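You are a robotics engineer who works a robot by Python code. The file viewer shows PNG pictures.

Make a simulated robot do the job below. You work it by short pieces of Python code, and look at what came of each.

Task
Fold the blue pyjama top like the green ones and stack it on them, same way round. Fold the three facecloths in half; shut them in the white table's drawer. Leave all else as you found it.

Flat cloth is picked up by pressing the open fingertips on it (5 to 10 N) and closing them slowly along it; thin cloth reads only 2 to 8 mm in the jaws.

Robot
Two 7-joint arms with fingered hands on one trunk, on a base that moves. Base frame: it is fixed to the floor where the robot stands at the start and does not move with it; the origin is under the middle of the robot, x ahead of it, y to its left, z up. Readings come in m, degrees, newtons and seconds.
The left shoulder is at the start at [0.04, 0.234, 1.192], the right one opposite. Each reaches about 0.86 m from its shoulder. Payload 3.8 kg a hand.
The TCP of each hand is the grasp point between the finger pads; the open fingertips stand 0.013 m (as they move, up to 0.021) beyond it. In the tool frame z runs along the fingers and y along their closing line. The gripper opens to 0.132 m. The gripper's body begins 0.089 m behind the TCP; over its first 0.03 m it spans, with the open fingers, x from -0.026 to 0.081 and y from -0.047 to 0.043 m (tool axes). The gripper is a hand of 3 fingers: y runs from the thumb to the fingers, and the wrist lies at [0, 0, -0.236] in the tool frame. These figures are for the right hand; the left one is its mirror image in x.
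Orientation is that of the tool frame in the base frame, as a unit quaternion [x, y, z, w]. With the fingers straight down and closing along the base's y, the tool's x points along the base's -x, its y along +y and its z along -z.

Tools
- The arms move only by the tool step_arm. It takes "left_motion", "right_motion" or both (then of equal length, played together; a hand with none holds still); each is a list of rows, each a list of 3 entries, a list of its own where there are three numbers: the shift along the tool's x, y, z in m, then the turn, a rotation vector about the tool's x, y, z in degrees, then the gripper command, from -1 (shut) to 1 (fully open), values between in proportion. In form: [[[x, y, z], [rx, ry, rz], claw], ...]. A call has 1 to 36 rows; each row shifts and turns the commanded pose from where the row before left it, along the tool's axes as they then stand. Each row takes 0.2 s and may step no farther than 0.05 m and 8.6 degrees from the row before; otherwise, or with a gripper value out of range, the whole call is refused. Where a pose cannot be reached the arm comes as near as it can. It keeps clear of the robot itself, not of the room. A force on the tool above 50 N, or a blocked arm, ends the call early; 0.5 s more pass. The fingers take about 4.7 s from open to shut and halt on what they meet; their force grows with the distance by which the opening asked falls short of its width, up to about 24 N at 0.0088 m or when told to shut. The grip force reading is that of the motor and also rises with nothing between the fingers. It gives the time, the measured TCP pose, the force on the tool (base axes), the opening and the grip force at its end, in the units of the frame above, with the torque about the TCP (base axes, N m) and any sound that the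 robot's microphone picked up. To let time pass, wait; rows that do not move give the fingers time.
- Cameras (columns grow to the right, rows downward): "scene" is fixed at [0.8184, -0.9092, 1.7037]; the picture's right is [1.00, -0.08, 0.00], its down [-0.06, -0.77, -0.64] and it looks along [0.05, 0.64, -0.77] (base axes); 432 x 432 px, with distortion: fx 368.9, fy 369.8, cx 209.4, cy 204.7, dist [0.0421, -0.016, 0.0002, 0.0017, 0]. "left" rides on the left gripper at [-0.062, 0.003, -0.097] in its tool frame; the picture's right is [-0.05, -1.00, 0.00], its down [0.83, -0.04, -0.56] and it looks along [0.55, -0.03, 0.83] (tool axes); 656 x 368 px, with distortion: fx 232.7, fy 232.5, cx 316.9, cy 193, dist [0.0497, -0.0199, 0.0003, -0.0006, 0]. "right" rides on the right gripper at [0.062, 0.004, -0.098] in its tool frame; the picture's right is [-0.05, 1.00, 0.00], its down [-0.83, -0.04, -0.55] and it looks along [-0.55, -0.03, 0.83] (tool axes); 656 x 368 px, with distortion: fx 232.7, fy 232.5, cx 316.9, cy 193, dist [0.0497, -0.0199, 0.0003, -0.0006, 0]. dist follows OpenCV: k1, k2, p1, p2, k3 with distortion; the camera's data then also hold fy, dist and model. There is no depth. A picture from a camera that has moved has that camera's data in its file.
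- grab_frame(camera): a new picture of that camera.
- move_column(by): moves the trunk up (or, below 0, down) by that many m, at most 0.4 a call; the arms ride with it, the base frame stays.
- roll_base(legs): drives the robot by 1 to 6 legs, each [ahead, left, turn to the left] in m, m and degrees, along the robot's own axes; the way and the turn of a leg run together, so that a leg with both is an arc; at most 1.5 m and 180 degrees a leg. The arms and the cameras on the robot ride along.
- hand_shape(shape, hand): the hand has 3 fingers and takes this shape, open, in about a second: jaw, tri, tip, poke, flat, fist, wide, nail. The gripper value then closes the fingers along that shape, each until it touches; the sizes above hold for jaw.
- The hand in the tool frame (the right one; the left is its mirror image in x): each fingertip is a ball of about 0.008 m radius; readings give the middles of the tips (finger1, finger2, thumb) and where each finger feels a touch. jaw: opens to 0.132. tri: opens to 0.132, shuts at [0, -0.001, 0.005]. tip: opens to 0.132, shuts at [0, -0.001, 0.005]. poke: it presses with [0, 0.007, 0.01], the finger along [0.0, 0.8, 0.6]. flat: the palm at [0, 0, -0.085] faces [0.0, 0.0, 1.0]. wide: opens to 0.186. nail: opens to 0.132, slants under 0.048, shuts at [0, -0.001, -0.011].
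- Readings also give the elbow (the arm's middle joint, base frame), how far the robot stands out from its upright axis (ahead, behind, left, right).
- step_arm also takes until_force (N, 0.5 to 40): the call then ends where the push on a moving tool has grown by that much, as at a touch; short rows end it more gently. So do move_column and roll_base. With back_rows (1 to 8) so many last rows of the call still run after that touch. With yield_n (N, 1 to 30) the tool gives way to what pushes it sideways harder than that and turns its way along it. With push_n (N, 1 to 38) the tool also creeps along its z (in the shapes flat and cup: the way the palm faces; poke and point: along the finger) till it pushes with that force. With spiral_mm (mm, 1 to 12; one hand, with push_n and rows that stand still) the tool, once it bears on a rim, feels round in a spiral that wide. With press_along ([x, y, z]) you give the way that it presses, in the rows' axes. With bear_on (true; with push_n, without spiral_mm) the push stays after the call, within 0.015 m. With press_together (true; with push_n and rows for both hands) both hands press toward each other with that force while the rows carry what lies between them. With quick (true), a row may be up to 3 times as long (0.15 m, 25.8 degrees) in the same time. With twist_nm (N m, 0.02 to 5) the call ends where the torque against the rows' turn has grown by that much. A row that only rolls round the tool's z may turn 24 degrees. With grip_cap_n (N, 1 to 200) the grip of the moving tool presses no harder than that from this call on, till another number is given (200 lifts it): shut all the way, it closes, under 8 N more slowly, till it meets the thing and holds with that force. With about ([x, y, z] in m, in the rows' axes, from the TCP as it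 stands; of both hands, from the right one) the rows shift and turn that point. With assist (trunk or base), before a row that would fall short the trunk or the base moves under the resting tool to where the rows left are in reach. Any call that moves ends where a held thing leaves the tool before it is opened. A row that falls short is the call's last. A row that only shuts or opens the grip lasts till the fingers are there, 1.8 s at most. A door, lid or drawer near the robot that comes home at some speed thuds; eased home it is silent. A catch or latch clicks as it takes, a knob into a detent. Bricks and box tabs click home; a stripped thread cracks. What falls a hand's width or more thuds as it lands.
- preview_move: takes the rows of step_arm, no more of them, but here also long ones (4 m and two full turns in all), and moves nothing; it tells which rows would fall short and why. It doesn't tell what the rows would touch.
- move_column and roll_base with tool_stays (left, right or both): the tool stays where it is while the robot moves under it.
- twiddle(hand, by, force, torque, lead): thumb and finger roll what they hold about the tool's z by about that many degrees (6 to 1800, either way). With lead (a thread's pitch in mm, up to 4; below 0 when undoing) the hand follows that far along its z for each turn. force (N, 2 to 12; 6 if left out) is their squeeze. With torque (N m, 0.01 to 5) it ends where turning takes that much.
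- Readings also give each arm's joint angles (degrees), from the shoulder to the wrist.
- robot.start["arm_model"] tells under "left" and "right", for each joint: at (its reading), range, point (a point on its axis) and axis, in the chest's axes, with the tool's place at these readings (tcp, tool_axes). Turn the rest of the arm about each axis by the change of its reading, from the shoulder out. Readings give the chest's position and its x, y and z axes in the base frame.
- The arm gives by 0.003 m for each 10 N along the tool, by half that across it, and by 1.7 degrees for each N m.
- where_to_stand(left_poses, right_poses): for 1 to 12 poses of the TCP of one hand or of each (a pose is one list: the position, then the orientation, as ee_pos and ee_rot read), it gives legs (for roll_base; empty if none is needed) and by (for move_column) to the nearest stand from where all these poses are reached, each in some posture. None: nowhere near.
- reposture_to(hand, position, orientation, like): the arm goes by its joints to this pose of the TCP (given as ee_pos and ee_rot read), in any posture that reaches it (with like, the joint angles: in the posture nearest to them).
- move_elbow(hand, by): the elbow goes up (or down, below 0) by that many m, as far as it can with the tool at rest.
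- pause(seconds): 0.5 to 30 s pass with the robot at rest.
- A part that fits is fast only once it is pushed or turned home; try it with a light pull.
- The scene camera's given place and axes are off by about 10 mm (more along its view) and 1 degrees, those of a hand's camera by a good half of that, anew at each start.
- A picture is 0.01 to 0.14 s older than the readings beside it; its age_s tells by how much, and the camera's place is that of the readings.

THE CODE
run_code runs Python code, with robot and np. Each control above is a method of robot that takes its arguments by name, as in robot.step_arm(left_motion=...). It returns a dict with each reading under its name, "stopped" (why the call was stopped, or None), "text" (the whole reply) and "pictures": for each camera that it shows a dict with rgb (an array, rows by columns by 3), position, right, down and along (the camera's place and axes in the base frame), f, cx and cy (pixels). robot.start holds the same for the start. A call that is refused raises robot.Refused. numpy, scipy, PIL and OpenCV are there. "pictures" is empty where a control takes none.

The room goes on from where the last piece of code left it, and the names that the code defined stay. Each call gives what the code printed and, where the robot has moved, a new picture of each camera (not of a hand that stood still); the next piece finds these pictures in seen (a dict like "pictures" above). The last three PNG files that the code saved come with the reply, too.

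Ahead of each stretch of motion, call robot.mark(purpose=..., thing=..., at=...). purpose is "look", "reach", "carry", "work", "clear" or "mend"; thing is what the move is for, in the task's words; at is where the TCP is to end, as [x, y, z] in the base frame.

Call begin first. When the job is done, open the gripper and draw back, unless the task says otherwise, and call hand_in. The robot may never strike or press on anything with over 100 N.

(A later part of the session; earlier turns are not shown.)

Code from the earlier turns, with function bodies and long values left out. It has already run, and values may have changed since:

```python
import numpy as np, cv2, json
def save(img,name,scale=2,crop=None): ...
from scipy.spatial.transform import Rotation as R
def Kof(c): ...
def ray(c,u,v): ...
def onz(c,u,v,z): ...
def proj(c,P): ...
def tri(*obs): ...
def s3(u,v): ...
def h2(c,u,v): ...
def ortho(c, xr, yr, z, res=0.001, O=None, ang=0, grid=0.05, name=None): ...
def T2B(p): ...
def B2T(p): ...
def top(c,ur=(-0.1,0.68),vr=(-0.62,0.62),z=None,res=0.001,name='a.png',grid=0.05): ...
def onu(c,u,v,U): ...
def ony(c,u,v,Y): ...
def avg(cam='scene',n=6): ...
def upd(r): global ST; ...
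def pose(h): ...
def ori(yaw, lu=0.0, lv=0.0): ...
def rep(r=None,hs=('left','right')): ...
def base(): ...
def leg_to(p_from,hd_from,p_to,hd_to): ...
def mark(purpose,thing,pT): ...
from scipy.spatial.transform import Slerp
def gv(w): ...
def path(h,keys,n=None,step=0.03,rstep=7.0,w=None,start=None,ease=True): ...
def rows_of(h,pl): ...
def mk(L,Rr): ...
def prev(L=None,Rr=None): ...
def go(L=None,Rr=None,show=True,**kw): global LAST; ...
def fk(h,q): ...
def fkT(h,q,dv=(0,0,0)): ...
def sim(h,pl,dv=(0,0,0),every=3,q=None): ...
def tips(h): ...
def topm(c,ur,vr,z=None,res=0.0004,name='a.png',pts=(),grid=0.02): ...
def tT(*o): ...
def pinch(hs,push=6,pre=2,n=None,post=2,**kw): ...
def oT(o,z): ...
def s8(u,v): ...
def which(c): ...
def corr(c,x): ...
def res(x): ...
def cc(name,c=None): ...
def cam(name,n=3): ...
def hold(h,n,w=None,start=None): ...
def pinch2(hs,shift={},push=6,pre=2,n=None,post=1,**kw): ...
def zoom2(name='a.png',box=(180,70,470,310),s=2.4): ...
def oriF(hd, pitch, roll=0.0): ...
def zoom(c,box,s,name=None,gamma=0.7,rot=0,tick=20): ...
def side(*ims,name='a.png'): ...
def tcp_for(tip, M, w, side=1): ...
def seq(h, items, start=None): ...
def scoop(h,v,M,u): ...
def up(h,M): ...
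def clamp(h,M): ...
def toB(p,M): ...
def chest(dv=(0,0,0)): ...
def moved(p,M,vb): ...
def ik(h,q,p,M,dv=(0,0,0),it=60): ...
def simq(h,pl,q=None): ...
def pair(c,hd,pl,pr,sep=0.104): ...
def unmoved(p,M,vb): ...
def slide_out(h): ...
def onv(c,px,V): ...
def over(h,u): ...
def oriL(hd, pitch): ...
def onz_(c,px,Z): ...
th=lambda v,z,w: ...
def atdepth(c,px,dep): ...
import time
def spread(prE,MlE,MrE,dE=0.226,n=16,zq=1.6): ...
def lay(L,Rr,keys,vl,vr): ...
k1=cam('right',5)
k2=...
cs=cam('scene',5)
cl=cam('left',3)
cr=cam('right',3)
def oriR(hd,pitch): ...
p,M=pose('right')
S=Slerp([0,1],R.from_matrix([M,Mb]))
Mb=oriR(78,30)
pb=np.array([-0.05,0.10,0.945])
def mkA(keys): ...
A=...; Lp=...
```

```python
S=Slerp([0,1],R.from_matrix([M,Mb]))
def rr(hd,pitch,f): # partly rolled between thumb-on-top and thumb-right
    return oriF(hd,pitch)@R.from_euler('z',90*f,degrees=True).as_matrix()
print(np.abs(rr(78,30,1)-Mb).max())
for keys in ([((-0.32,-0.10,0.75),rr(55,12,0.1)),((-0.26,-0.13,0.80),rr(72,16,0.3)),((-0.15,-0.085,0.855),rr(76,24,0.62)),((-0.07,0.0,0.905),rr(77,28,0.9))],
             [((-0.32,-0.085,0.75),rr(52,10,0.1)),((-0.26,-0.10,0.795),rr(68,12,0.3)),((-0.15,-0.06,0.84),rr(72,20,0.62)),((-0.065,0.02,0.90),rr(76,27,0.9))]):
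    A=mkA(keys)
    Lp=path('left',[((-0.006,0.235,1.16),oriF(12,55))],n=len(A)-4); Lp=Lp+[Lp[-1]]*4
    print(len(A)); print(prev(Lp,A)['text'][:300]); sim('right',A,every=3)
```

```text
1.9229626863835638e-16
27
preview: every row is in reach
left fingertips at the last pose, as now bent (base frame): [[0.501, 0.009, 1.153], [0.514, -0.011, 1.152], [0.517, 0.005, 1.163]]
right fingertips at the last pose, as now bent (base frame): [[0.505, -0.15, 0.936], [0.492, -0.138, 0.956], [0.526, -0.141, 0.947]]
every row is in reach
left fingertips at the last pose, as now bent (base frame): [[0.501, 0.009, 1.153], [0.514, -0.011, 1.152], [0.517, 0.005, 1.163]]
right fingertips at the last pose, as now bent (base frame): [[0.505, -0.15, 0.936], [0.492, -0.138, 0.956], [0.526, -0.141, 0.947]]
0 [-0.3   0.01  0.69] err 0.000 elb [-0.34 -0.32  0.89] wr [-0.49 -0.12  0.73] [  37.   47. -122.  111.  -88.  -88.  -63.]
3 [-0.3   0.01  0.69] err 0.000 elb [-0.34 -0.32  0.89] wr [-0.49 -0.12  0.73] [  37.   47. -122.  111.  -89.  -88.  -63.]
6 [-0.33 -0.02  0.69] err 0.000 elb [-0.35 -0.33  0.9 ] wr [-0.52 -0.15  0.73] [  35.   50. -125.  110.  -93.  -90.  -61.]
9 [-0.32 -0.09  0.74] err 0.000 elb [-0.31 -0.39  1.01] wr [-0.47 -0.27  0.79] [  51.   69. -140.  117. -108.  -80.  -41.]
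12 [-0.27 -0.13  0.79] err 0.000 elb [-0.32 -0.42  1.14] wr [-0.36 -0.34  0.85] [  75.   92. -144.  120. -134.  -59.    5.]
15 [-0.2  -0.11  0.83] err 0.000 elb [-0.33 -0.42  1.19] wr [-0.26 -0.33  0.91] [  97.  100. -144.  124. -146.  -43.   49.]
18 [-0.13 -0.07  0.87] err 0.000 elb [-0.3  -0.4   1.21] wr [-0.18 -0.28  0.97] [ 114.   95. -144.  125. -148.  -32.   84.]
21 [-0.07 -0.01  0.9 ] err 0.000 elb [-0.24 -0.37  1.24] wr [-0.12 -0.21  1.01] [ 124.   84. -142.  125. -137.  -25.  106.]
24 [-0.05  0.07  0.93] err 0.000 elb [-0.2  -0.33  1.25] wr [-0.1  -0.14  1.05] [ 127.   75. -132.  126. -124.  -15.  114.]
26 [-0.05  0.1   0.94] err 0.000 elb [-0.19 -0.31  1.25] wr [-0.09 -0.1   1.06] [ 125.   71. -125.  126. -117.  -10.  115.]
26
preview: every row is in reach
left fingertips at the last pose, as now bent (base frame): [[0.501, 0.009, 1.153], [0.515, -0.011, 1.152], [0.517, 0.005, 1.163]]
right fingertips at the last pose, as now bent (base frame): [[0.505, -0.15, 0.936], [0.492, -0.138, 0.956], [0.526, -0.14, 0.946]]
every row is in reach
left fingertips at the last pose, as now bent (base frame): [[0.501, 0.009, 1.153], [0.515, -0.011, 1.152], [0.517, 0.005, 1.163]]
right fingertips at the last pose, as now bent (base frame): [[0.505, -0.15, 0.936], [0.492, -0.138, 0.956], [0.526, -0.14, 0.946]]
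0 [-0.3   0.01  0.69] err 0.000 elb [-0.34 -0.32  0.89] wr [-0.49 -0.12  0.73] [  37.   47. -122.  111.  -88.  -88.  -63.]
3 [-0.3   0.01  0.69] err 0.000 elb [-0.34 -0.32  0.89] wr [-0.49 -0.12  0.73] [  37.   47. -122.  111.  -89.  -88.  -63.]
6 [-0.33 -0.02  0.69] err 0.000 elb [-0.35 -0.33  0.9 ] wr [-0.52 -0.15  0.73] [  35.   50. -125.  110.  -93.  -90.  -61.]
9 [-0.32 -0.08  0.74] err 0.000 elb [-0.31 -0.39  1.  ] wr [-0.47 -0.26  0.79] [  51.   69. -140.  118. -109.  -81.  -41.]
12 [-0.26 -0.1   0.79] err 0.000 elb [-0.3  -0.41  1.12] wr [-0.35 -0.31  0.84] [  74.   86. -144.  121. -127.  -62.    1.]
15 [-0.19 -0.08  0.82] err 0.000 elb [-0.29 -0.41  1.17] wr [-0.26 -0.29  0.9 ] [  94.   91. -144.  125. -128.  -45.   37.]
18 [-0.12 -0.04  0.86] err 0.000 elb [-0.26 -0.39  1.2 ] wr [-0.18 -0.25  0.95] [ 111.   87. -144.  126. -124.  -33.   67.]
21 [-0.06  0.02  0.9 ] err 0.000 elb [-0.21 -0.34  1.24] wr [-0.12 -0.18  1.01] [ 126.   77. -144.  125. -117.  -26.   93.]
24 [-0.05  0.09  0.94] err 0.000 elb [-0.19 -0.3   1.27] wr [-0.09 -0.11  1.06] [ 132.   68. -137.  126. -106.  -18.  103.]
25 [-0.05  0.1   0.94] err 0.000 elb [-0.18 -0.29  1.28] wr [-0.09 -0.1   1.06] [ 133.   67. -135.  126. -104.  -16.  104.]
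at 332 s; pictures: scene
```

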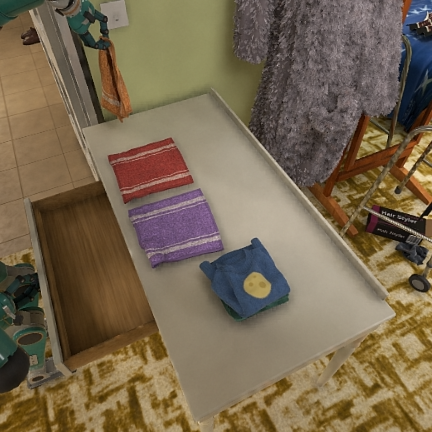

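```python
def handpts(h,p,M,w=0.0):
    s=1 if h=='right' else -1; a=w/2
    P=[[x,sg*(a+0.008),0.005,0.008] for x,sg in((0.012,1),(-0.012,1),(0,-1))]
    P+=[[x,sg*(a*0.85+0.027),-0.02,0.011] for x,sg in((0.012,1),(-0.012,1),(0,-1))]
    P+=[[x,sg*(a*0.5+0.045),-0.052,0.013] for x,sg in((0.012,1),(-0.012,1),(0,-1))]
    P+=[[0,0,-0.11,0.046],[0,0,-0.16,0.045],[0,0,-0.236,0.045],[s*0.064,0,-0.10,0.02]]
    P=np.array(P); return p+P[:,:3]@M.T,P[:,3]
DD=0.287
def boxes():
    return {'front':((-DD+0.001,-0.32,0.625),(-DD+0.034,0.335,0.731)),'top':((-0.012,-0.57,0.73),(0.57,0.59,0.762)),'lside':((-DD,0.305,0.63),(0,0.322,0.718)),'rside':((-DD,-0.29,0.63),(0,-0.275,0.718)),'floor':((-DD,-0.29,0.62),(0.2,0.32,0.645))}
def clear(h,pl,skip=()):
    out={}
    for i,(p,M,g) in enumerate(pl):
        P,rad=handpts(h,p,M,(g+1)/2*0.132)
        for k,(lo,hi) in boxes().items():
            if k in skip: continue
            d=np.linalg.norm(np.maximum(np.maximum(np.array(lo)-P,P-np.array(hi)),0),axis=1)-rad
            j=d.argmin()
            if k not in out or d[j]<out[k][0]: out[k]=(round(float(d[j]),3),i,int(j))
    return out
A=mkA([((-0.322,-0.09,0.76),rr(53,11,0.08)),((-0.26,-0.105,0.805),rr(69,13,0.3)),((-0.15,-0.065,0.845),rr(73,21,0.62)),((-0.065,0.015,0.90),rr(76,27,0.9))])
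Lp=path('left',[((-0.006,0.235,1.16),oriF(12,55))],n=len(A)-4); Lp=Lp+[Lp[-1]]*4
print(clear('right',A[6:])); t=prev(Lp,A)['text']; print(t[:100])
if 'every row' in t and clear('right',A[6:])['front'][0]>0.008:
    mark('reach','orange facecloth second corner',pb)
    r=go(Lp,A)
    time.sleep(2.5)
    b1=cam('right',3); cl=cam('left',3); cs=cam('scene',4)
    zoom(b1,(150,40,500,368),3,'a.png',0.7)
```

```text
{'front': (0.014, 6, 3), 'top': (0.115, 14, 12), 'lside': (0.285, 20, 0), 'rside': (0.07, 5, 12), 'floor': (0.026, 0, 0)}
preview: every row is in reach
left fingertips at the last pose, as now bent (base frame): [[0.501, 0.009, 1.153], [0.514, -0.011, 1.152], [0.517, 0.005, 1.163]]
right fingertips at the last pose, as now bent (base frame): [[0.505, -0.15, 0.936], [0.492, -0.138, 0.956], [0.526, -0.14, 0.947]]
every row is in reach
left fingertips at the last pose, as now bent (base frame): [[0.501, 0.009, 1.
stopped: None t 338.6 
left p [-0.0067  0.2344  1.1604] z [ 0.56  0.12 -0.82] yawY -168 w 0.0078 gf 24.6 F [-1.  -0.1  0. ] elb [-0.171  0.5    1.304] q [132.7, 61.1, -70.2, 116.5, 89.0, -101.2, -84.8]
right p [-0.0574  0.097   0.9485] z [ 0.19  0.85 -0.5 ] yawY 168 w 0.0467 gf 0.1 F [-1.5  1.9  0. ] elb [-0.199 -0.329  1.237] q [121.3, 74.6, -119.6, 128.1, -126.1, -6.0, 121.2]
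["left joints allow a turn about the tool's z of: [80.0, -250.0]", "right joints allow a turn about the tool's z of: [70.0, -330.0]"]
at 339 s; pictures: scene, right, left, a.png
```

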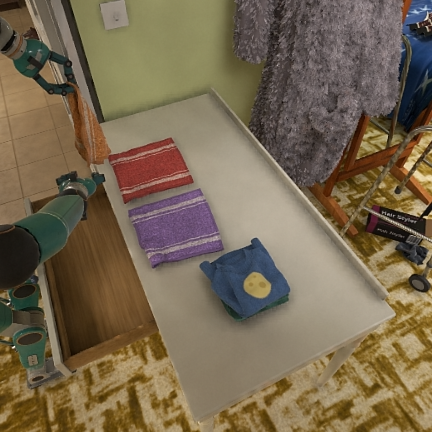

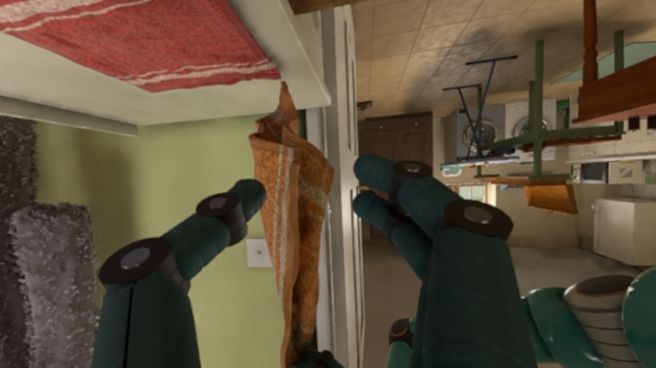

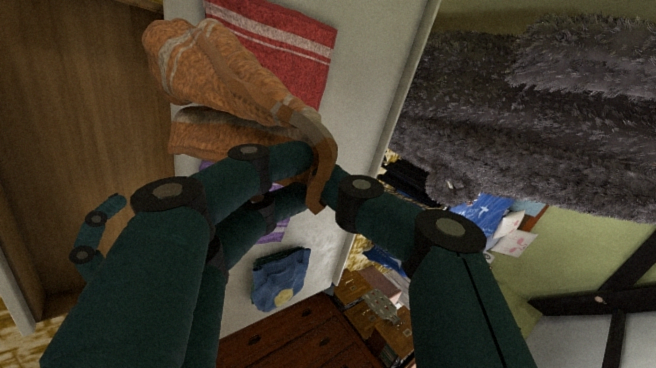

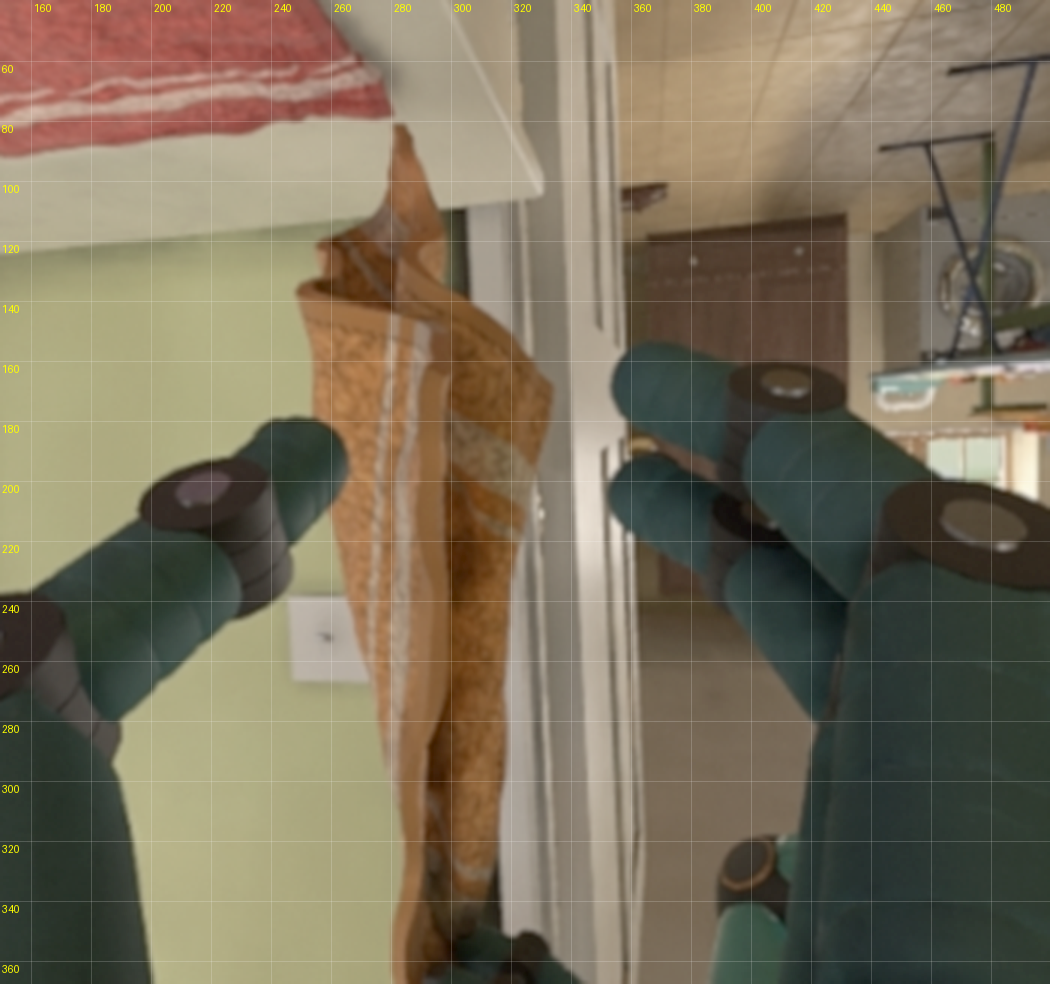

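```python
time.sleep(2.0)
b1=cam('right',3); cl=cam('left',3); cs=cam('scene',4)
side(zoom(b1,(240,110,350,260),6,None,0.7,tick=10),zoom(cl,(150,90,260,180),7,None,0.7,tick=10))
```

```text
at 339 s; pictures: a.png
```

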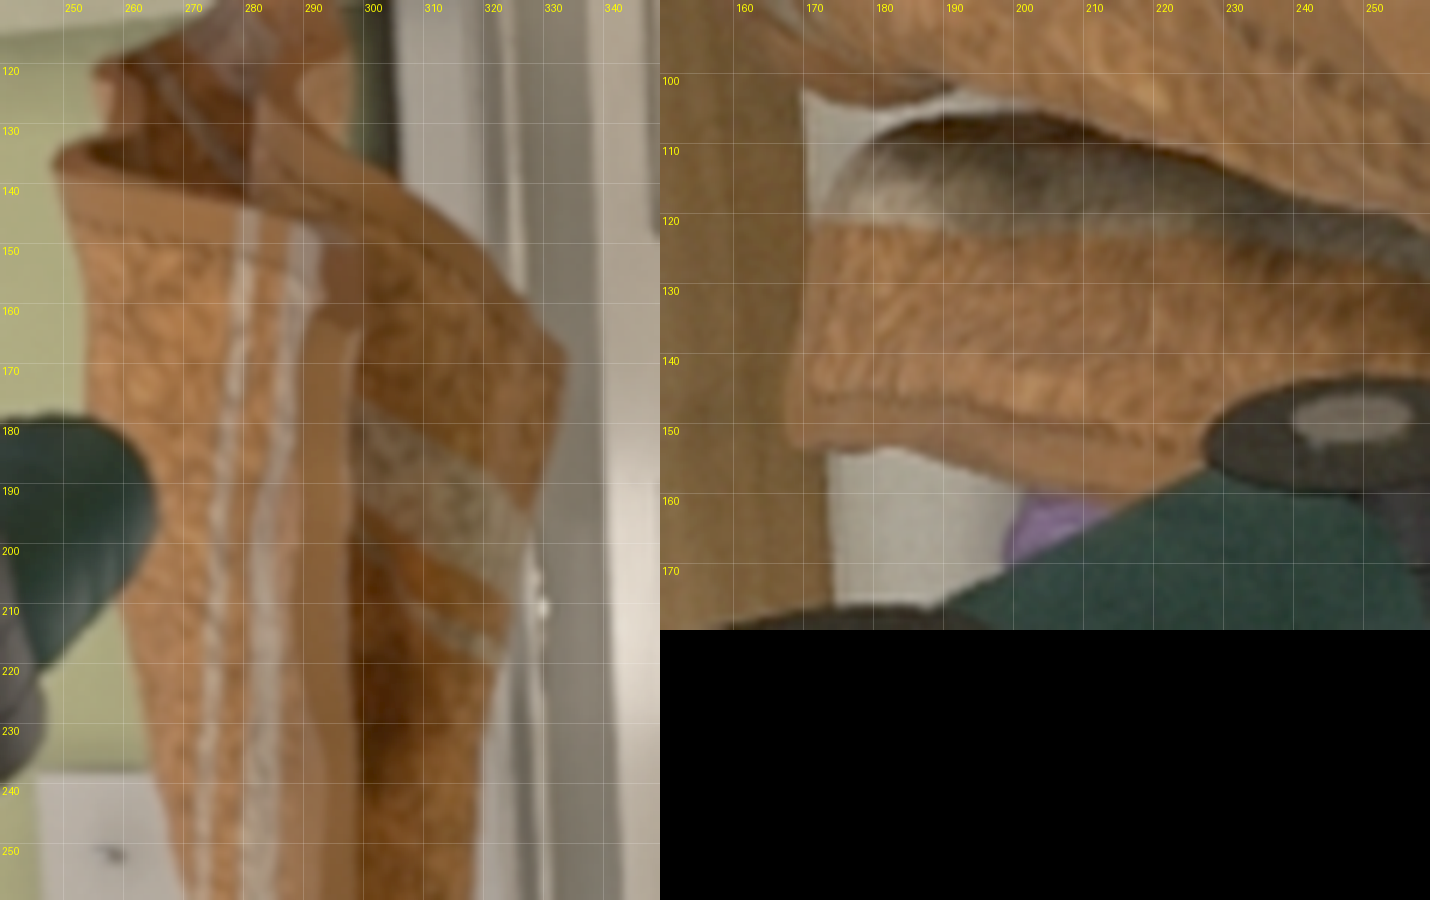

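```python
B,e=tT((b1,297,161),(cl,168,153)); print(B,e)
print(tT((b1,296,148),(cl,170,121)))
print(tT((b1,287,146),(cl,176,110)))
print(pose('left')[0]-B,np.linalg.norm(pose('left')[0]-B), tips('right'))
```

```text
[-0.0355  0.1587  0.9281] [0.0037, 0.0037]
(array([-0.0273,  0.1918,  0.9134]), [0.0059, 0.0059])
(array([-0.0175,  0.2029,  0.9089]), [0.0085, 0.0085])
[0.0288 0.0757 0.2323] 0.24599050444942183 [[-0.0878  0.1014  0.9349]
 [-0.086   0.1141  0.9558]
 [-0.025   0.0935  0.9469]]
at 339 s; pictures: none, as the robot has not moved
```

```python
print(onv(b1,(297,161),0.159),onv(b1,(296,148),0.19))
pg=np.array([-0.0315,0.178,0.941])
A=seq('right',[((-0.044,0.125,0.946),Mb,0.04,2),((-0.036,0.155,0.943),Mb,0.036,2),(pg,Mb,0.034,2)])
r=go(None,A)
b2=cam('right',2)
zoom(b2,(200,80,440,300),4,'a.png',0.7)
```

```text
[-0.0316  0.159   0.9288] [-0.0218  0.19    0.9145]
stopped: None t 340.4 
right p [-0.0316  0.1783  0.9409] z [ 0.18  0.84 -0.5 ] yawY 168 w 0.0345 gf 0.1 F [-1.4  1.9  0. ] elb [-0.146 -0.281  1.19 ] q [110.3, 61.4, -101.5, 119.8, -120.2, 5.1, 119.6]
["right joints allow a turn about the tool's z of: [80.0, -330.0]"]
at 341 s; pictures: scene, right, a.png
```

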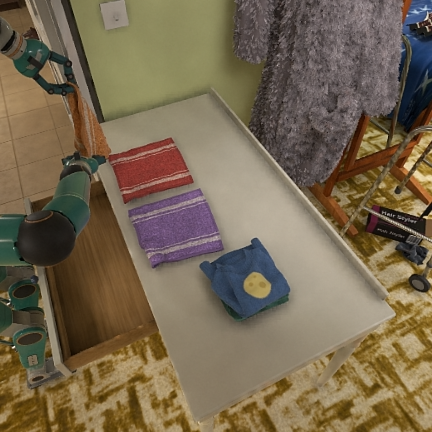

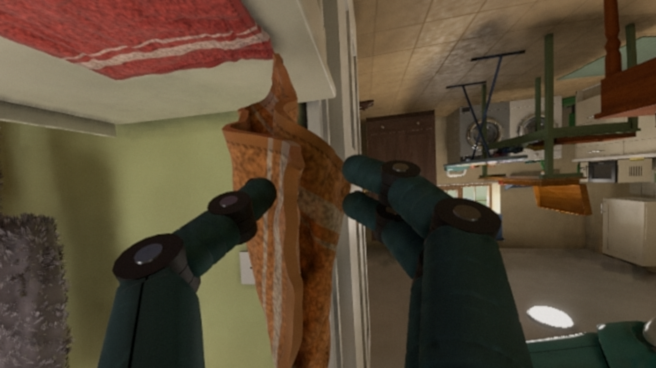

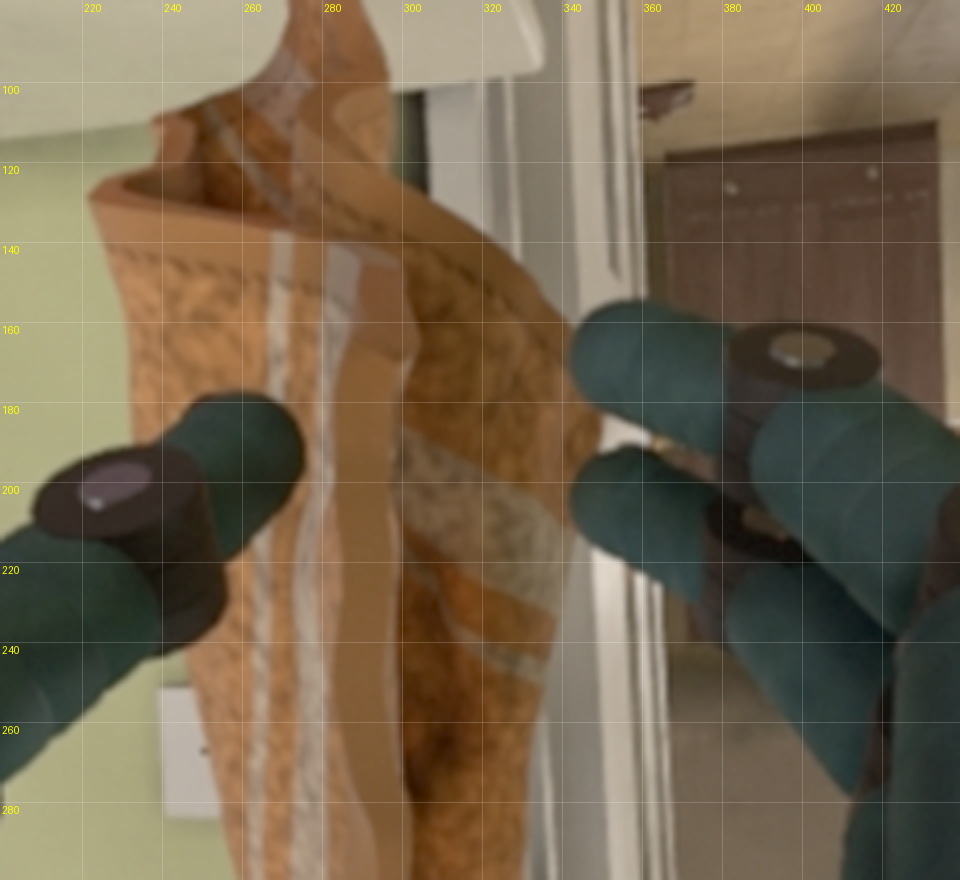

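```python
time.sleep(1.0); b2=cam('right',2); cl=cam('left',2)
print(tT((b1,297,161),(b2,297,166)), tT((b1,280,144),(b2,270,137)), tT((b1,249,136),(b2,222,128)))
print(tips('right'))
side(zoom(b2,(240,110,350,260),5,None,0.7,tick=10),zoom(cl,(120,90,260,200),6,None,0.7,tick=10))
```

```text
(array([-0.0515,  0.0904,  0.9341]), [0.0007, 0.0007]) (array([-0.0074,  0.1864,  0.9108]), [0.0005, 0.0005]) (array([0.0284, 0.1969, 0.9001]), [0.001, 0.001])
[[-0.0565  0.1822  0.928 ]
 [-0.0539  0.1942  0.9481]
 [-0.0036  0.1759  0.9389]]
at 341 s; pictures: a.png
```

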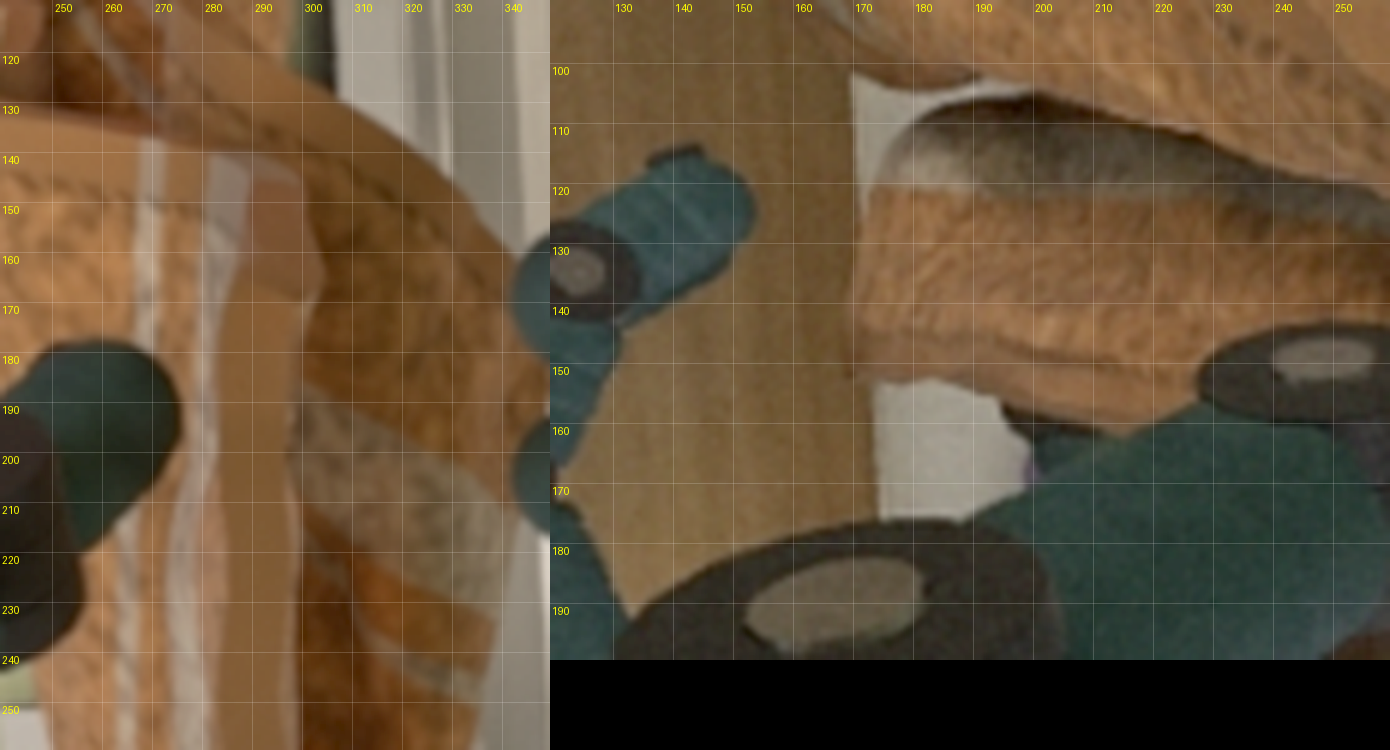

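```python
p,M=pose('right'); q=p+np.array([0.003,-0.001,0.001])
A=seq('right',[(q,M,0.016,3),(q,M,0.0,3)]); A=A+[(q,M,-1)]
r=go(None,A)
b3=cam('right',2); zoom(b3,(200,80,440,300),4,'a.png',0.7)
print(np.linalg.norm(pose('left')[0]-pose('right')[0]))
```

```text
stopped: None t 343.3 
right p [-0.0282  0.1769  0.9417] z [ 0.18  0.84 -0.5 ] yawY 168 w 0.0061 gf 24.1 F [-1.5  2.1  0.5] elb [-0.147 -0.279  1.195] q [111.7, 61.3, -103.2, 119.2, -119.4, 3.8, 119.3]
["right joints allow a turn about the tool's z of: [80.0, -330.0]"]
0.22705937549460506
at 343 s; pictures: scene, right, a.png
```

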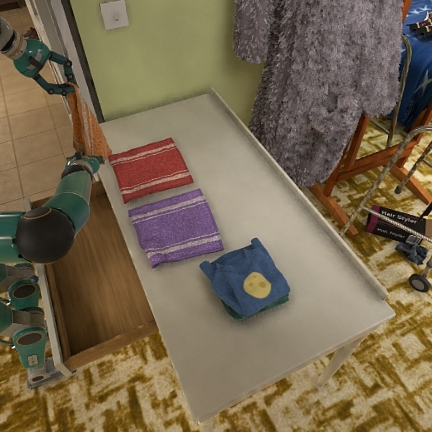

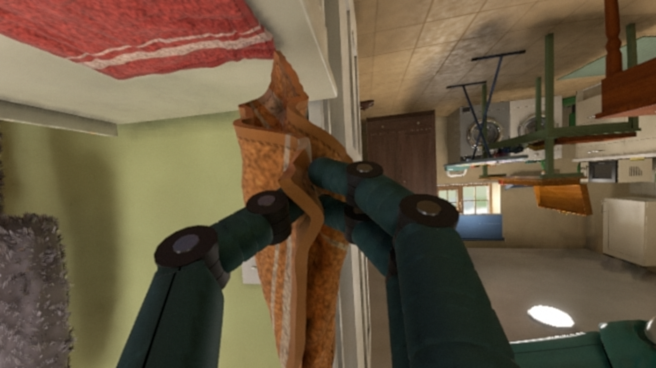

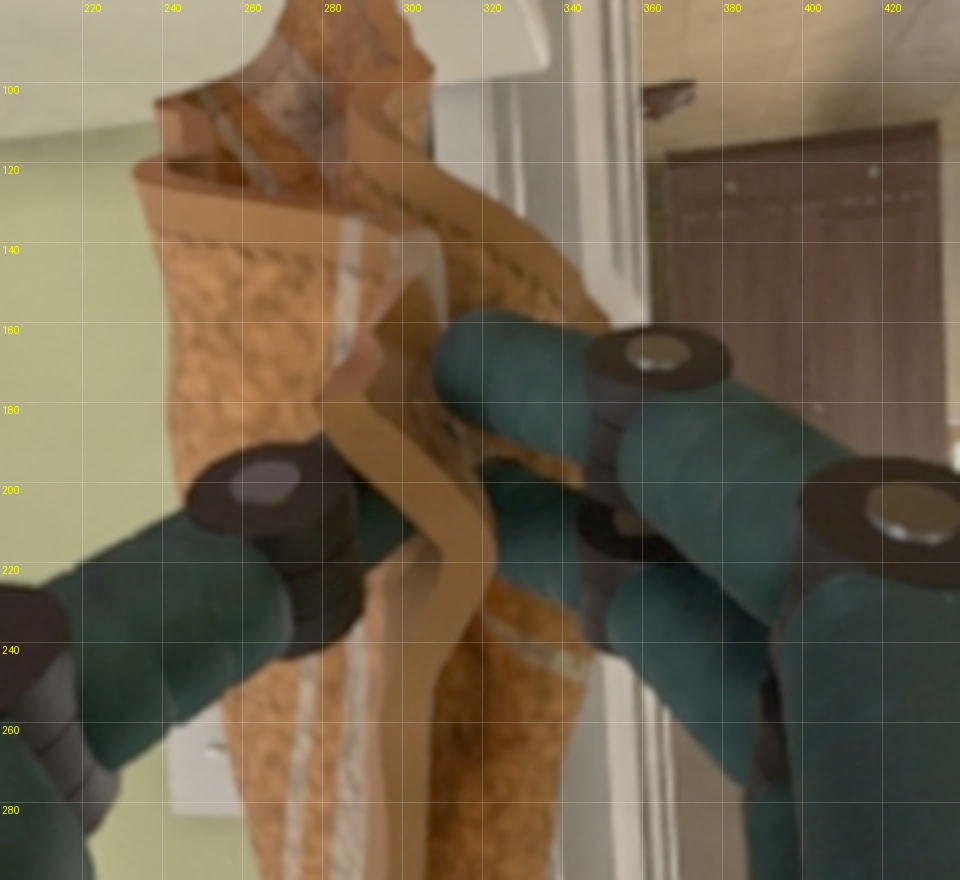

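```python
def spreadR(plE,MlE,MrE,dE=0.216,n=14,zq=1.7):
    pl,Ml=pose('left'); pr,Mr=pose('right')
    d0=pr-pl; th0=np.arctan2(-d0[1],-d0[2]); r0=np.hypot(d0[1],d0[2])
    v=np.ones(n); v[0]=v[-1]=0.35; v[1]=v[-2]=0.7; t=np.cumsum(v)/v.sum()
    sl=Slerp([0,1],R.from_matrix([Ml,MlE])); sr=Slerp([0,1],R.from_matrix([Mr,MrE]))
    L=[];Rr=[]
    for s in t:
        s=min(s,1.0)
        q=pl+(np.array(plE)-pl)*np.array([s,s,s**zq]); th=th0+(np.pi/2-th0)*s; rr_=r0+(dE-r0)*min(1,2*s)
        L.append((q,sl(s).as_matrix(),-1)); Rr.append((q+np.array([d0[0]*(1-s),-rr_*np.sin(th),-rr_*np.cos(th)]),sr(s).as_matrix(),-1))
    return L,Rr
VL,VR=0.262,0.046
L,Rr=spreadR((-0.05,VL,1.0),ori(180,4,-6),ori(180,4,8))
def two(keys,vl,vr,sl=None,sr=None,n=None,ll=-4,lr=5,step=0.02):
    kl=[((u,vl,z),ori(180,a,ll)) for u,z,a in keys]; kr=[((u,vr,z),ori(180,a,lr)) for u,z,a in keys]
    Lq=path('left',kl,n=n,start=sl,step=step); Rq=path('right',kr,n=len(Lq),start=sr); return Lq,Rq
L2,R2=two([(-0.045,0.90,4),(-0.08,0.85,4),(-0.175,0.765,0),(-0.15,0.725,0),(-0.08,0.675,0)],VL,VR,L[-1],Rr[-1],n=20)
print(prev(L+L2,Rr+R2)['text'][:600]); sim('left',L+L2,every=4); sim('right',Rr+R2,every=4)
print(clear('left',L2),clear('right',R2))
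```

```text
preview: every row is in reach
left fingertips at the last pose, as now bent (base frame): [[0.419, 0.011, 0.672], [0.428, -0.011, 0.672], [0.438, 0.006, 0.674]]
right fingertips at the last pose, as now bent (base frame): [[0.506, -0.214, 0.67], [0.499, -0.191, 0.672], [0.515, -0.198, 0.673]]
every row is in reach
left fingertips at the last pose, as now bent (base frame): [[0.419, 0.011, 0.672], [0.428, -0.011, 0.672], [0.438, 0.006, 0.674]]
right fingertips at the last pose, as now bent (base frame): [[0.506, -0.214, 0.67], [0.499, -0.191, 0.672], [0.515, -0.198, 0.673]]
0 [-0.01  0.24  1.16] err 0.000 elb [-0.17  0.5   1.3 ] wr [-0.14  0.21  1.36] [ 133.   61.  -70.  116.   90. -101.  -85.]
4 [-0.02  0.24  1.14] err 0.000 elb [-0.18  0.52  1.29] wr [-0.12  0.24  1.35] [128.  65. -68. 116.  97. -98. -92.]
8 [-0.04  0.25  1.08] err 0.000 elb [-0.18  0.55  1.26] wr [-0.09  0.26  1.31] [120.  68. -68. 117. 102. -93. -98.]
12 [-0.05  0.26  1.01] err 0.000 elb [-0.18  0.56  1.22] wr [-0.07  0.28  1.24] [ 111.   70.  -70.  118.  103.  -86. -105.]
16 [-0.05  0.26  0.95] err 0.000 elb [-0.17  0.56  1.19] wr [-0.06  0.28  1.18] [ 105.   68.  -73.  119.   96.  -81. -105.]
20 [-0.07  0.26  0.86] err 0.000 elb [-0.16  0.56  1.15] wr [-0.08  0.28  1.1 ] [ 98.  66. -79. 124.  84. -75. -99.]
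24 [-0.15  0.26  0.8 ] err 0.000 elb [-0.17  0.57  1.11] wr [-0.15  0.28  1.04] [ 90.  64. -85. 135.  72. -73. -87.]
28 [-0.16  0.26  0.73] err 0.000 elb [-0.17  0.56  1.07] wr [-0.16  0.28  0.97] [ 83.  60. -90. 129.  63. -69. -87.]
32 [-0.09  0.26  0.68] err 0.000 elb [-0.16  0.54  1.05] wr [-0.09  0.28  0.91] [  81.   54.  -90.  110.   66.  -62. -100.]
33 [-0.08  0.26  0.68] err 0.000 elb [-0.16  0.53  1.05] wr [-0.08  0.28  0.91] [  81.   53.  -90.  108.   67.  -61. -101.]
0 [-0.03  0.17  0.94] err 0.000 elb [-0.15 -0.28  1.22] wr [-0.07 -0.03  1.07] [ 117.   62. -108.  120. -117.    2.  119.]
4 [-0.04  0.1   0.97] err 0.000 elb [-0.2  -0.22  1.36] wr [-0.07 -0.05  1.14] [ 152.   55. -144.  121. -149.  -13.  161.]
8 [-0.04  0.06  0.99] err 0.066 elb [-0.21 -0.23  1.36] wr [-0.09 -0.06  1.15] [ 154.   58. -144.  127. -161.   -4.  169.]
12 [-0.05  0.05  1.  ] err 0.000 elb [-0.21 -0.22  1.37] wr [-0.07  0.01  1.23] [ 154.   57. -125.  115.  -53.   49.   63.]
16 [-0.05  0.05  0.95] err 0.000 elb [-0.18 -0.19  1.35] wr [-0.06  0.02  1.18] [ 150.   51. -129.  115.  -58.   44.   67.]
20 [-0.07  0.05  0.86] err 0.000 elb [-0.16 -0.15  1.33] wr [-0.08  0.03  1.1 ] [ 146.   42. -136.  119.  -69.   30.   80.]
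24 [-0.15  0.05  0.8 ] err 0.000 elb [-0.14 -0.08  1.32] wr [-0.15  0.03  1.04] [ 144.   30. -143.  129. -104.   18.  122.]
28 [-0.16  0.05  0.73] err 0.000 elb [-0.11 -0.1   1.24] wr [-0.16  0.03  0.97] [ 129.   28. -140.  124. -119.   24.  131.]
32 [-0.09  0.05  0.68] err 0.000 elb [-0.1  -0.08  1.19] wr [-0.09  0.03  0.91] [ 123.   24. -144.  106.  -97.   15.  105.]
33 [-0.08  0.05  0.68] err 0.000 elb [-0.1  -0.08  1.19] wr [-0.08  0.03  0.91] [ 122.   24. -144.  103.  -91.   16.   99.]
{'front': (0.057, 13, 4), 'top': (0.01, 19, 8), 'lside': (0.016, 19, 7), 'rside': (0.503, 19, 9), 'floor': (0.016, 19, 1)} {'front': (0.057, 13, 3), 'top': (0.01, 19, 8), 'lside': (0.231, 19, 9), 'rside': (0.234, 19, 12), 'floor': (0.016, 19, 0)}
at 343 s; pictures: scene
```

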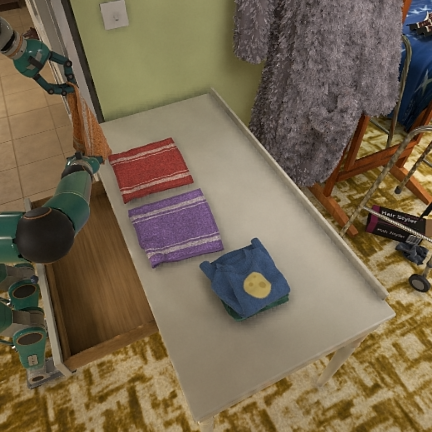

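```python
mark('work','orange facecloth',(-0.05,0.154,1.0))
r=go(L,Rr)
time.sleep(2.0)
d1=cam('left',3); d2=cam('right',3); cs=cam('scene',4)
side(zoom(d1,(130,0,480,368),2.2,None,0.6),zoom(d2,(200,0,550,368),2.2,None,0.6))
```

```text
stopped: None t 347.9 
left p [-0.051   0.263   1.0005] z [ 0.06 -0.1  -0.99] yawY -180 w 0.0067 gf 23.4 F [ 0.8 -0.5 -0.1] elb [-0.175  0.564  1.213] q [109.1, 69.8, -69.2, 118.2, 103.1, -86.3, -105.9]
right p [-0.0498  0.0451  0.9993] z [ 0.06  0.14 -0.99] yawY 180 w 0.0055 gf 25.2 F [-0.2  0.9 -0.1] elb [-0.153 -0.275  1.228] q [115.0, 62.2, -75.1, 115.2, -76.1, 80.6, 78.4]
["left joints allow a turn about the tool's z of: [60.0, -280.0]", "right joints allow a turn about the tool's z of: [90.0, -250.0]"]
at 351 s; pictures: scene, right, left, a.png
```

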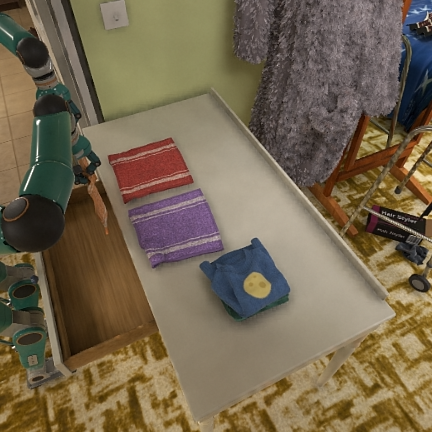

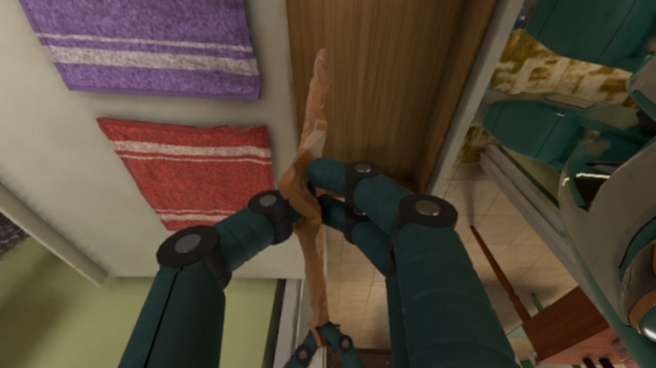

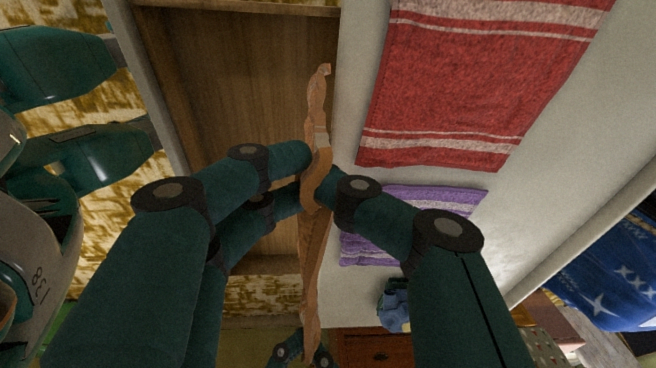

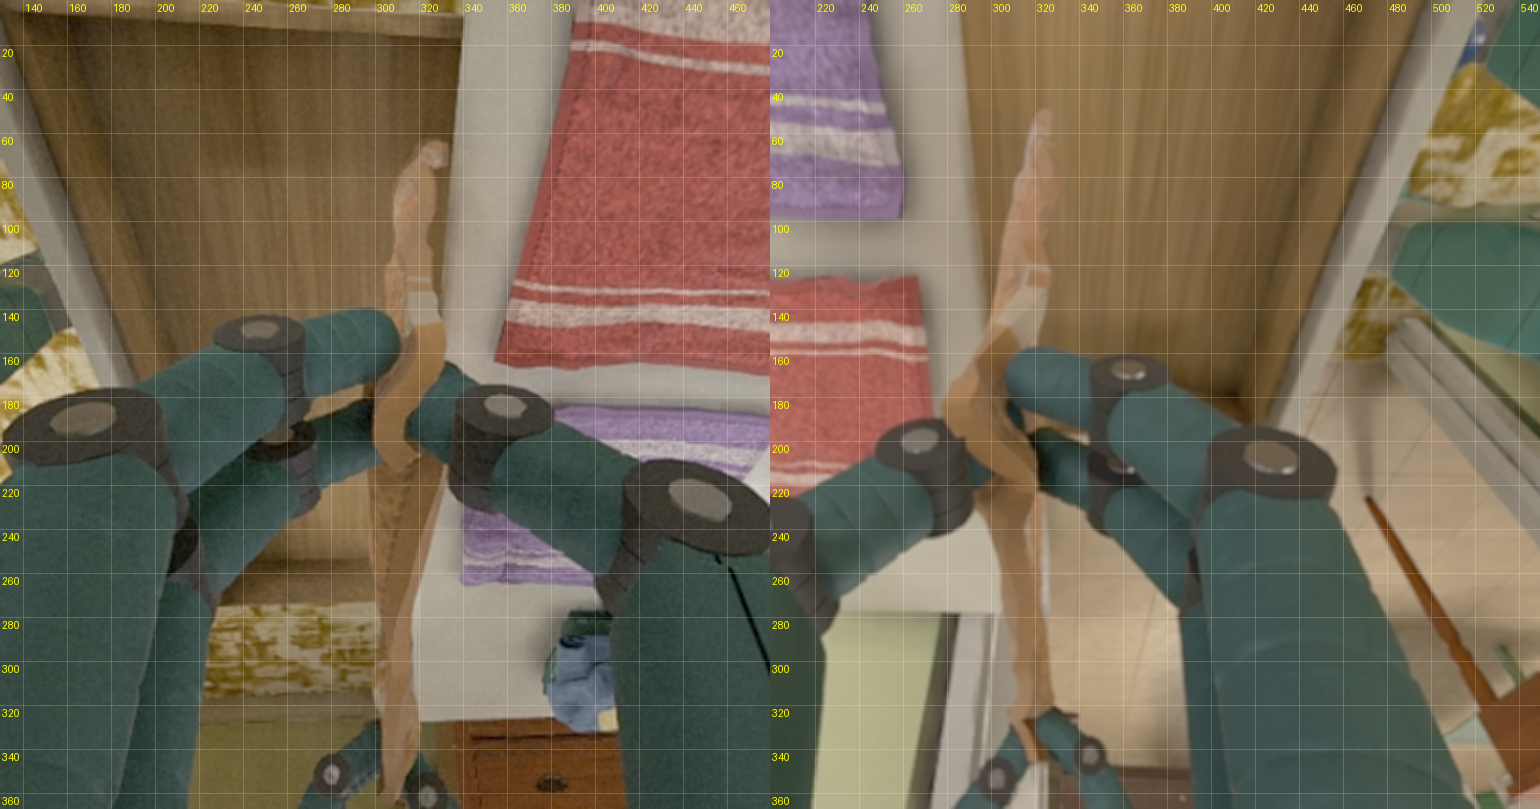

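```python
print('R lower',tT((d2,323,50),(cs,107,234)))
for z in (0.76,0.775): print('L lower',oT((d1,328,66),z))
zoom(cs,(20,150,140,260),8,'a.png',0.6,tick=10)
zoom(d1,(120,0,350,120),5,'b.png',0.45,tick=10)
for px in [(160,3),(330,16),(330,6),(260,259),(260,273)]:
    print(px,[oT((d1,*px),z).round(3) for z in (0.64,0.65,0.71,0.72)])
print('table edge',oT((d1,336,40),0.76),oT((d2,292,40),0.76))
```

```text
R lower (array([-0.0526,  0.0318,  0.7506]), [0.0005, 0.0005])
L lower [-0.022  0.265  0.76 ]
L lower [-0.0238  0.268   0.775 ]
(160, 3) [array([-0.254,  0.31 ,  0.64 ]), array([-0.249,  0.311,  0.65 ]), array([-0.223,  0.314,  0.71 ]), array([-0.219,  0.314,  0.72 ])]
(330, 16) [array([-0.01 ,  0.308,  0.64 ]), array([-0.011,  0.308,  0.65 ]), array([-0.018,  0.311,  0.71 ]), array([-0.019,  0.312,  0.72 ])]
(330, 6) [array([-0.011,  0.32 ,  0.64 ]), array([-0.012,  0.32 ,  0.65 ]), array([-0.019,  0.321,  0.71 ]), array([-0.02 ,  0.321,  0.72 ])]
(260, 259) [array([-0.183, -0.314,  0.64 ]), array([-0.18, -0.3 ,  0.65]), array([-0.163, -0.214,  0.71 ]), array([-0.161, -0.199,  0.72 ])]
(260, 273) [array([-0.191, -0.394,  0.64 ]), array([-0.188, -0.378,  0.65 ]), array([-0.17 , -0.281,  0.71 ]), array([-0.167, -0.265,  0.72 ])]
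table edge [-0.0147  0.2922  0.76  ] [-0.0157  0.019   0.76  ]
at 351 s; pictures: a.png, b.png
```

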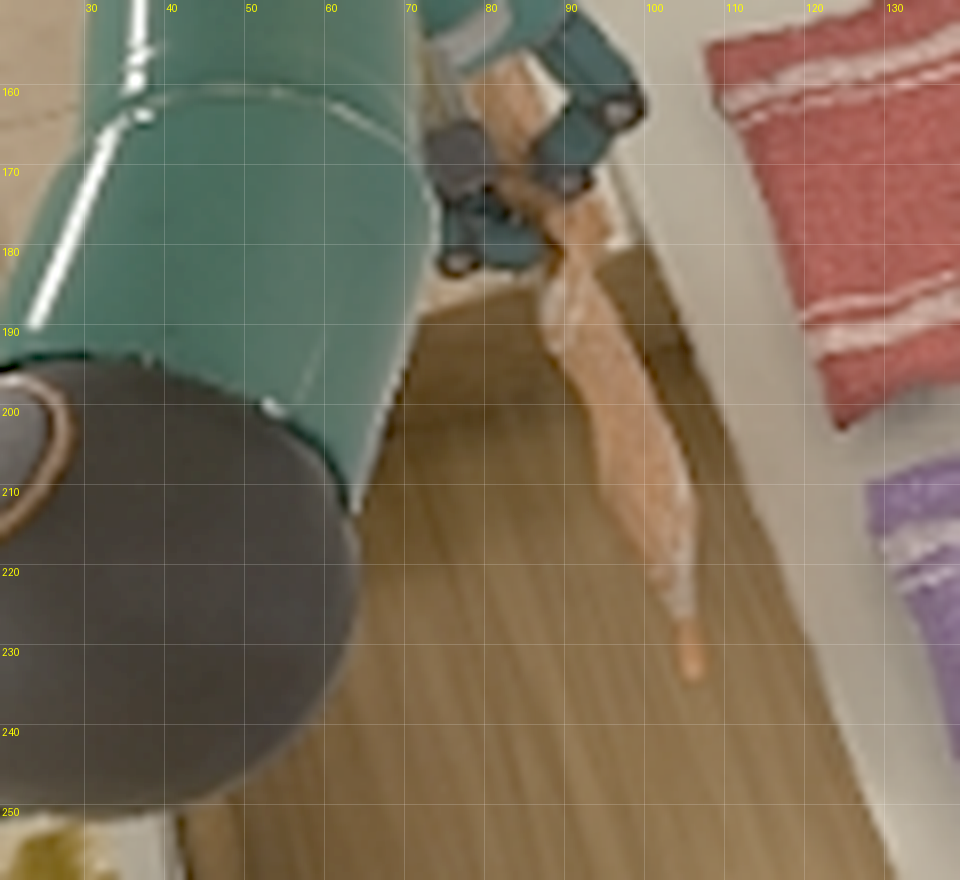

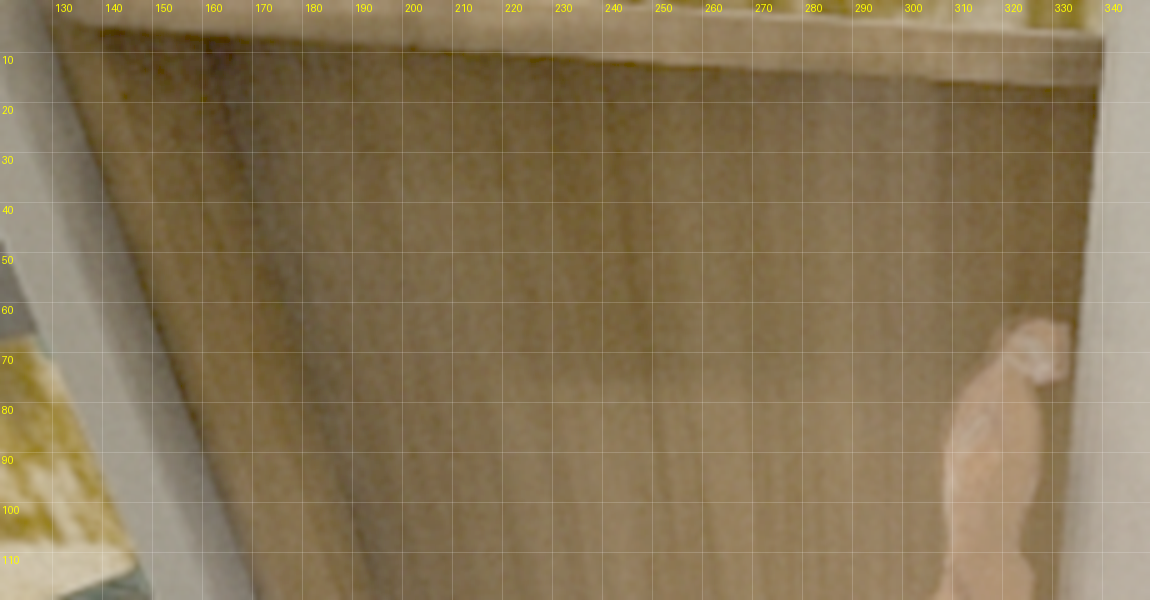

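```python
VL,VR=0.264,0.048
L2,R2=two([(-0.062,0.945,4),(-0.072,0.90,4),(-0.105,0.86,5),(-0.155,0.82,5),(-0.21,0.778,2)],VL,VR,n=15)
L3,R3=two([(-0.17,0.765,0),(-0.125,0.725,0),(-0.092,0.68,2)],VL,VR,L2[-1],R2[-1],n=10)
t=prev(L2+L3,R2+R3)['text']; print(t[:300]); print(clear('left',L2+L3),clear('right',R2+R3))
if 'every row' in t:
    mark('work','orange facecloth',(-0.21,0.156,0.778))
    r=go(L2,R2)
    time.sleep(0.8)
    d1=cam('left',3); d2=cam('right',3); cs=cam('scene',4)
    side(top(d1,(-0.28,0.02),(-0.02,0.34),z=0.655,res=0.0006),top(d2,(-0.28,0.02),(-0.02,0.34),z=0.655,res=0.0006))
```

```text
preview: every row is in reach
left fingertips at the last pose, as now bent (base frame): [[0.41, 0.007, 0.674], [0.42, -0.015, 0.676], [0.429, 0.001, 0.679]]
right fingertips at the last pose, as now bent (base frame): [[0.496, -0.216, 0.675], [0.488, -0.193, 0.677], [0.504, -0.2, 0.679]]
every row is in reach
left fingertips at the last pose, as now bent (base frame): [[0.41, 0.007, 0.674], [0.42, -0.015, 0.676], [0.429, 0.001, 0.679]]
right fingertips at the last pose, as now bent (base frame): [[0.496, -0.216, 0.675], [0.488, -0.193, 0.677], [0.504, -0.2, 0.679]]
{'front': (0.046, 14, 1), 'top': (0.024, 24, 8), 'lside': (0.015, 24, 7), 'rside': (0.505, 24, 9), 'floor': (0.021, 24, 1)} {'front': (0.046, 14, 0), 'top': (0.024, 24, 8), 'lside': (0.23, 24, 9), 'rside': (0.237, 24, 12), 'floor': (0.021, 24, 0)}
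stopped: None t 354.8 
left p [-0.2079  0.2641  0.7768] z [ 0.04 -0.07 -1.  ] yawY -180 w 0.0067 gf 24.5 F [ 0.8 -0.6 -0.3] elb [-0.229  0.578  0.98 ] q [57.2, 56.0, -59.3, 143.6, 57.2, -95.1, -87.4]
right p [-0.2096  0.0479  0.7771] z [ 0.04  0.09 -1.  ] yawY -180 w 0.0049 gf 24.6 F [-0.1  0.6  0.4] elb [-0.128 -0.247  1.091] q [93.1, 49.0, -94.3, 139.2, -118.9, 73.3, 114.7]
["left joints allow a turn about the tool's z of: [80.0, -270.0]", "right joints allow a turn about the tool's z of: [80.0, -310.0]"]
at 355 s; pictures: scene, right, left, a.png
```

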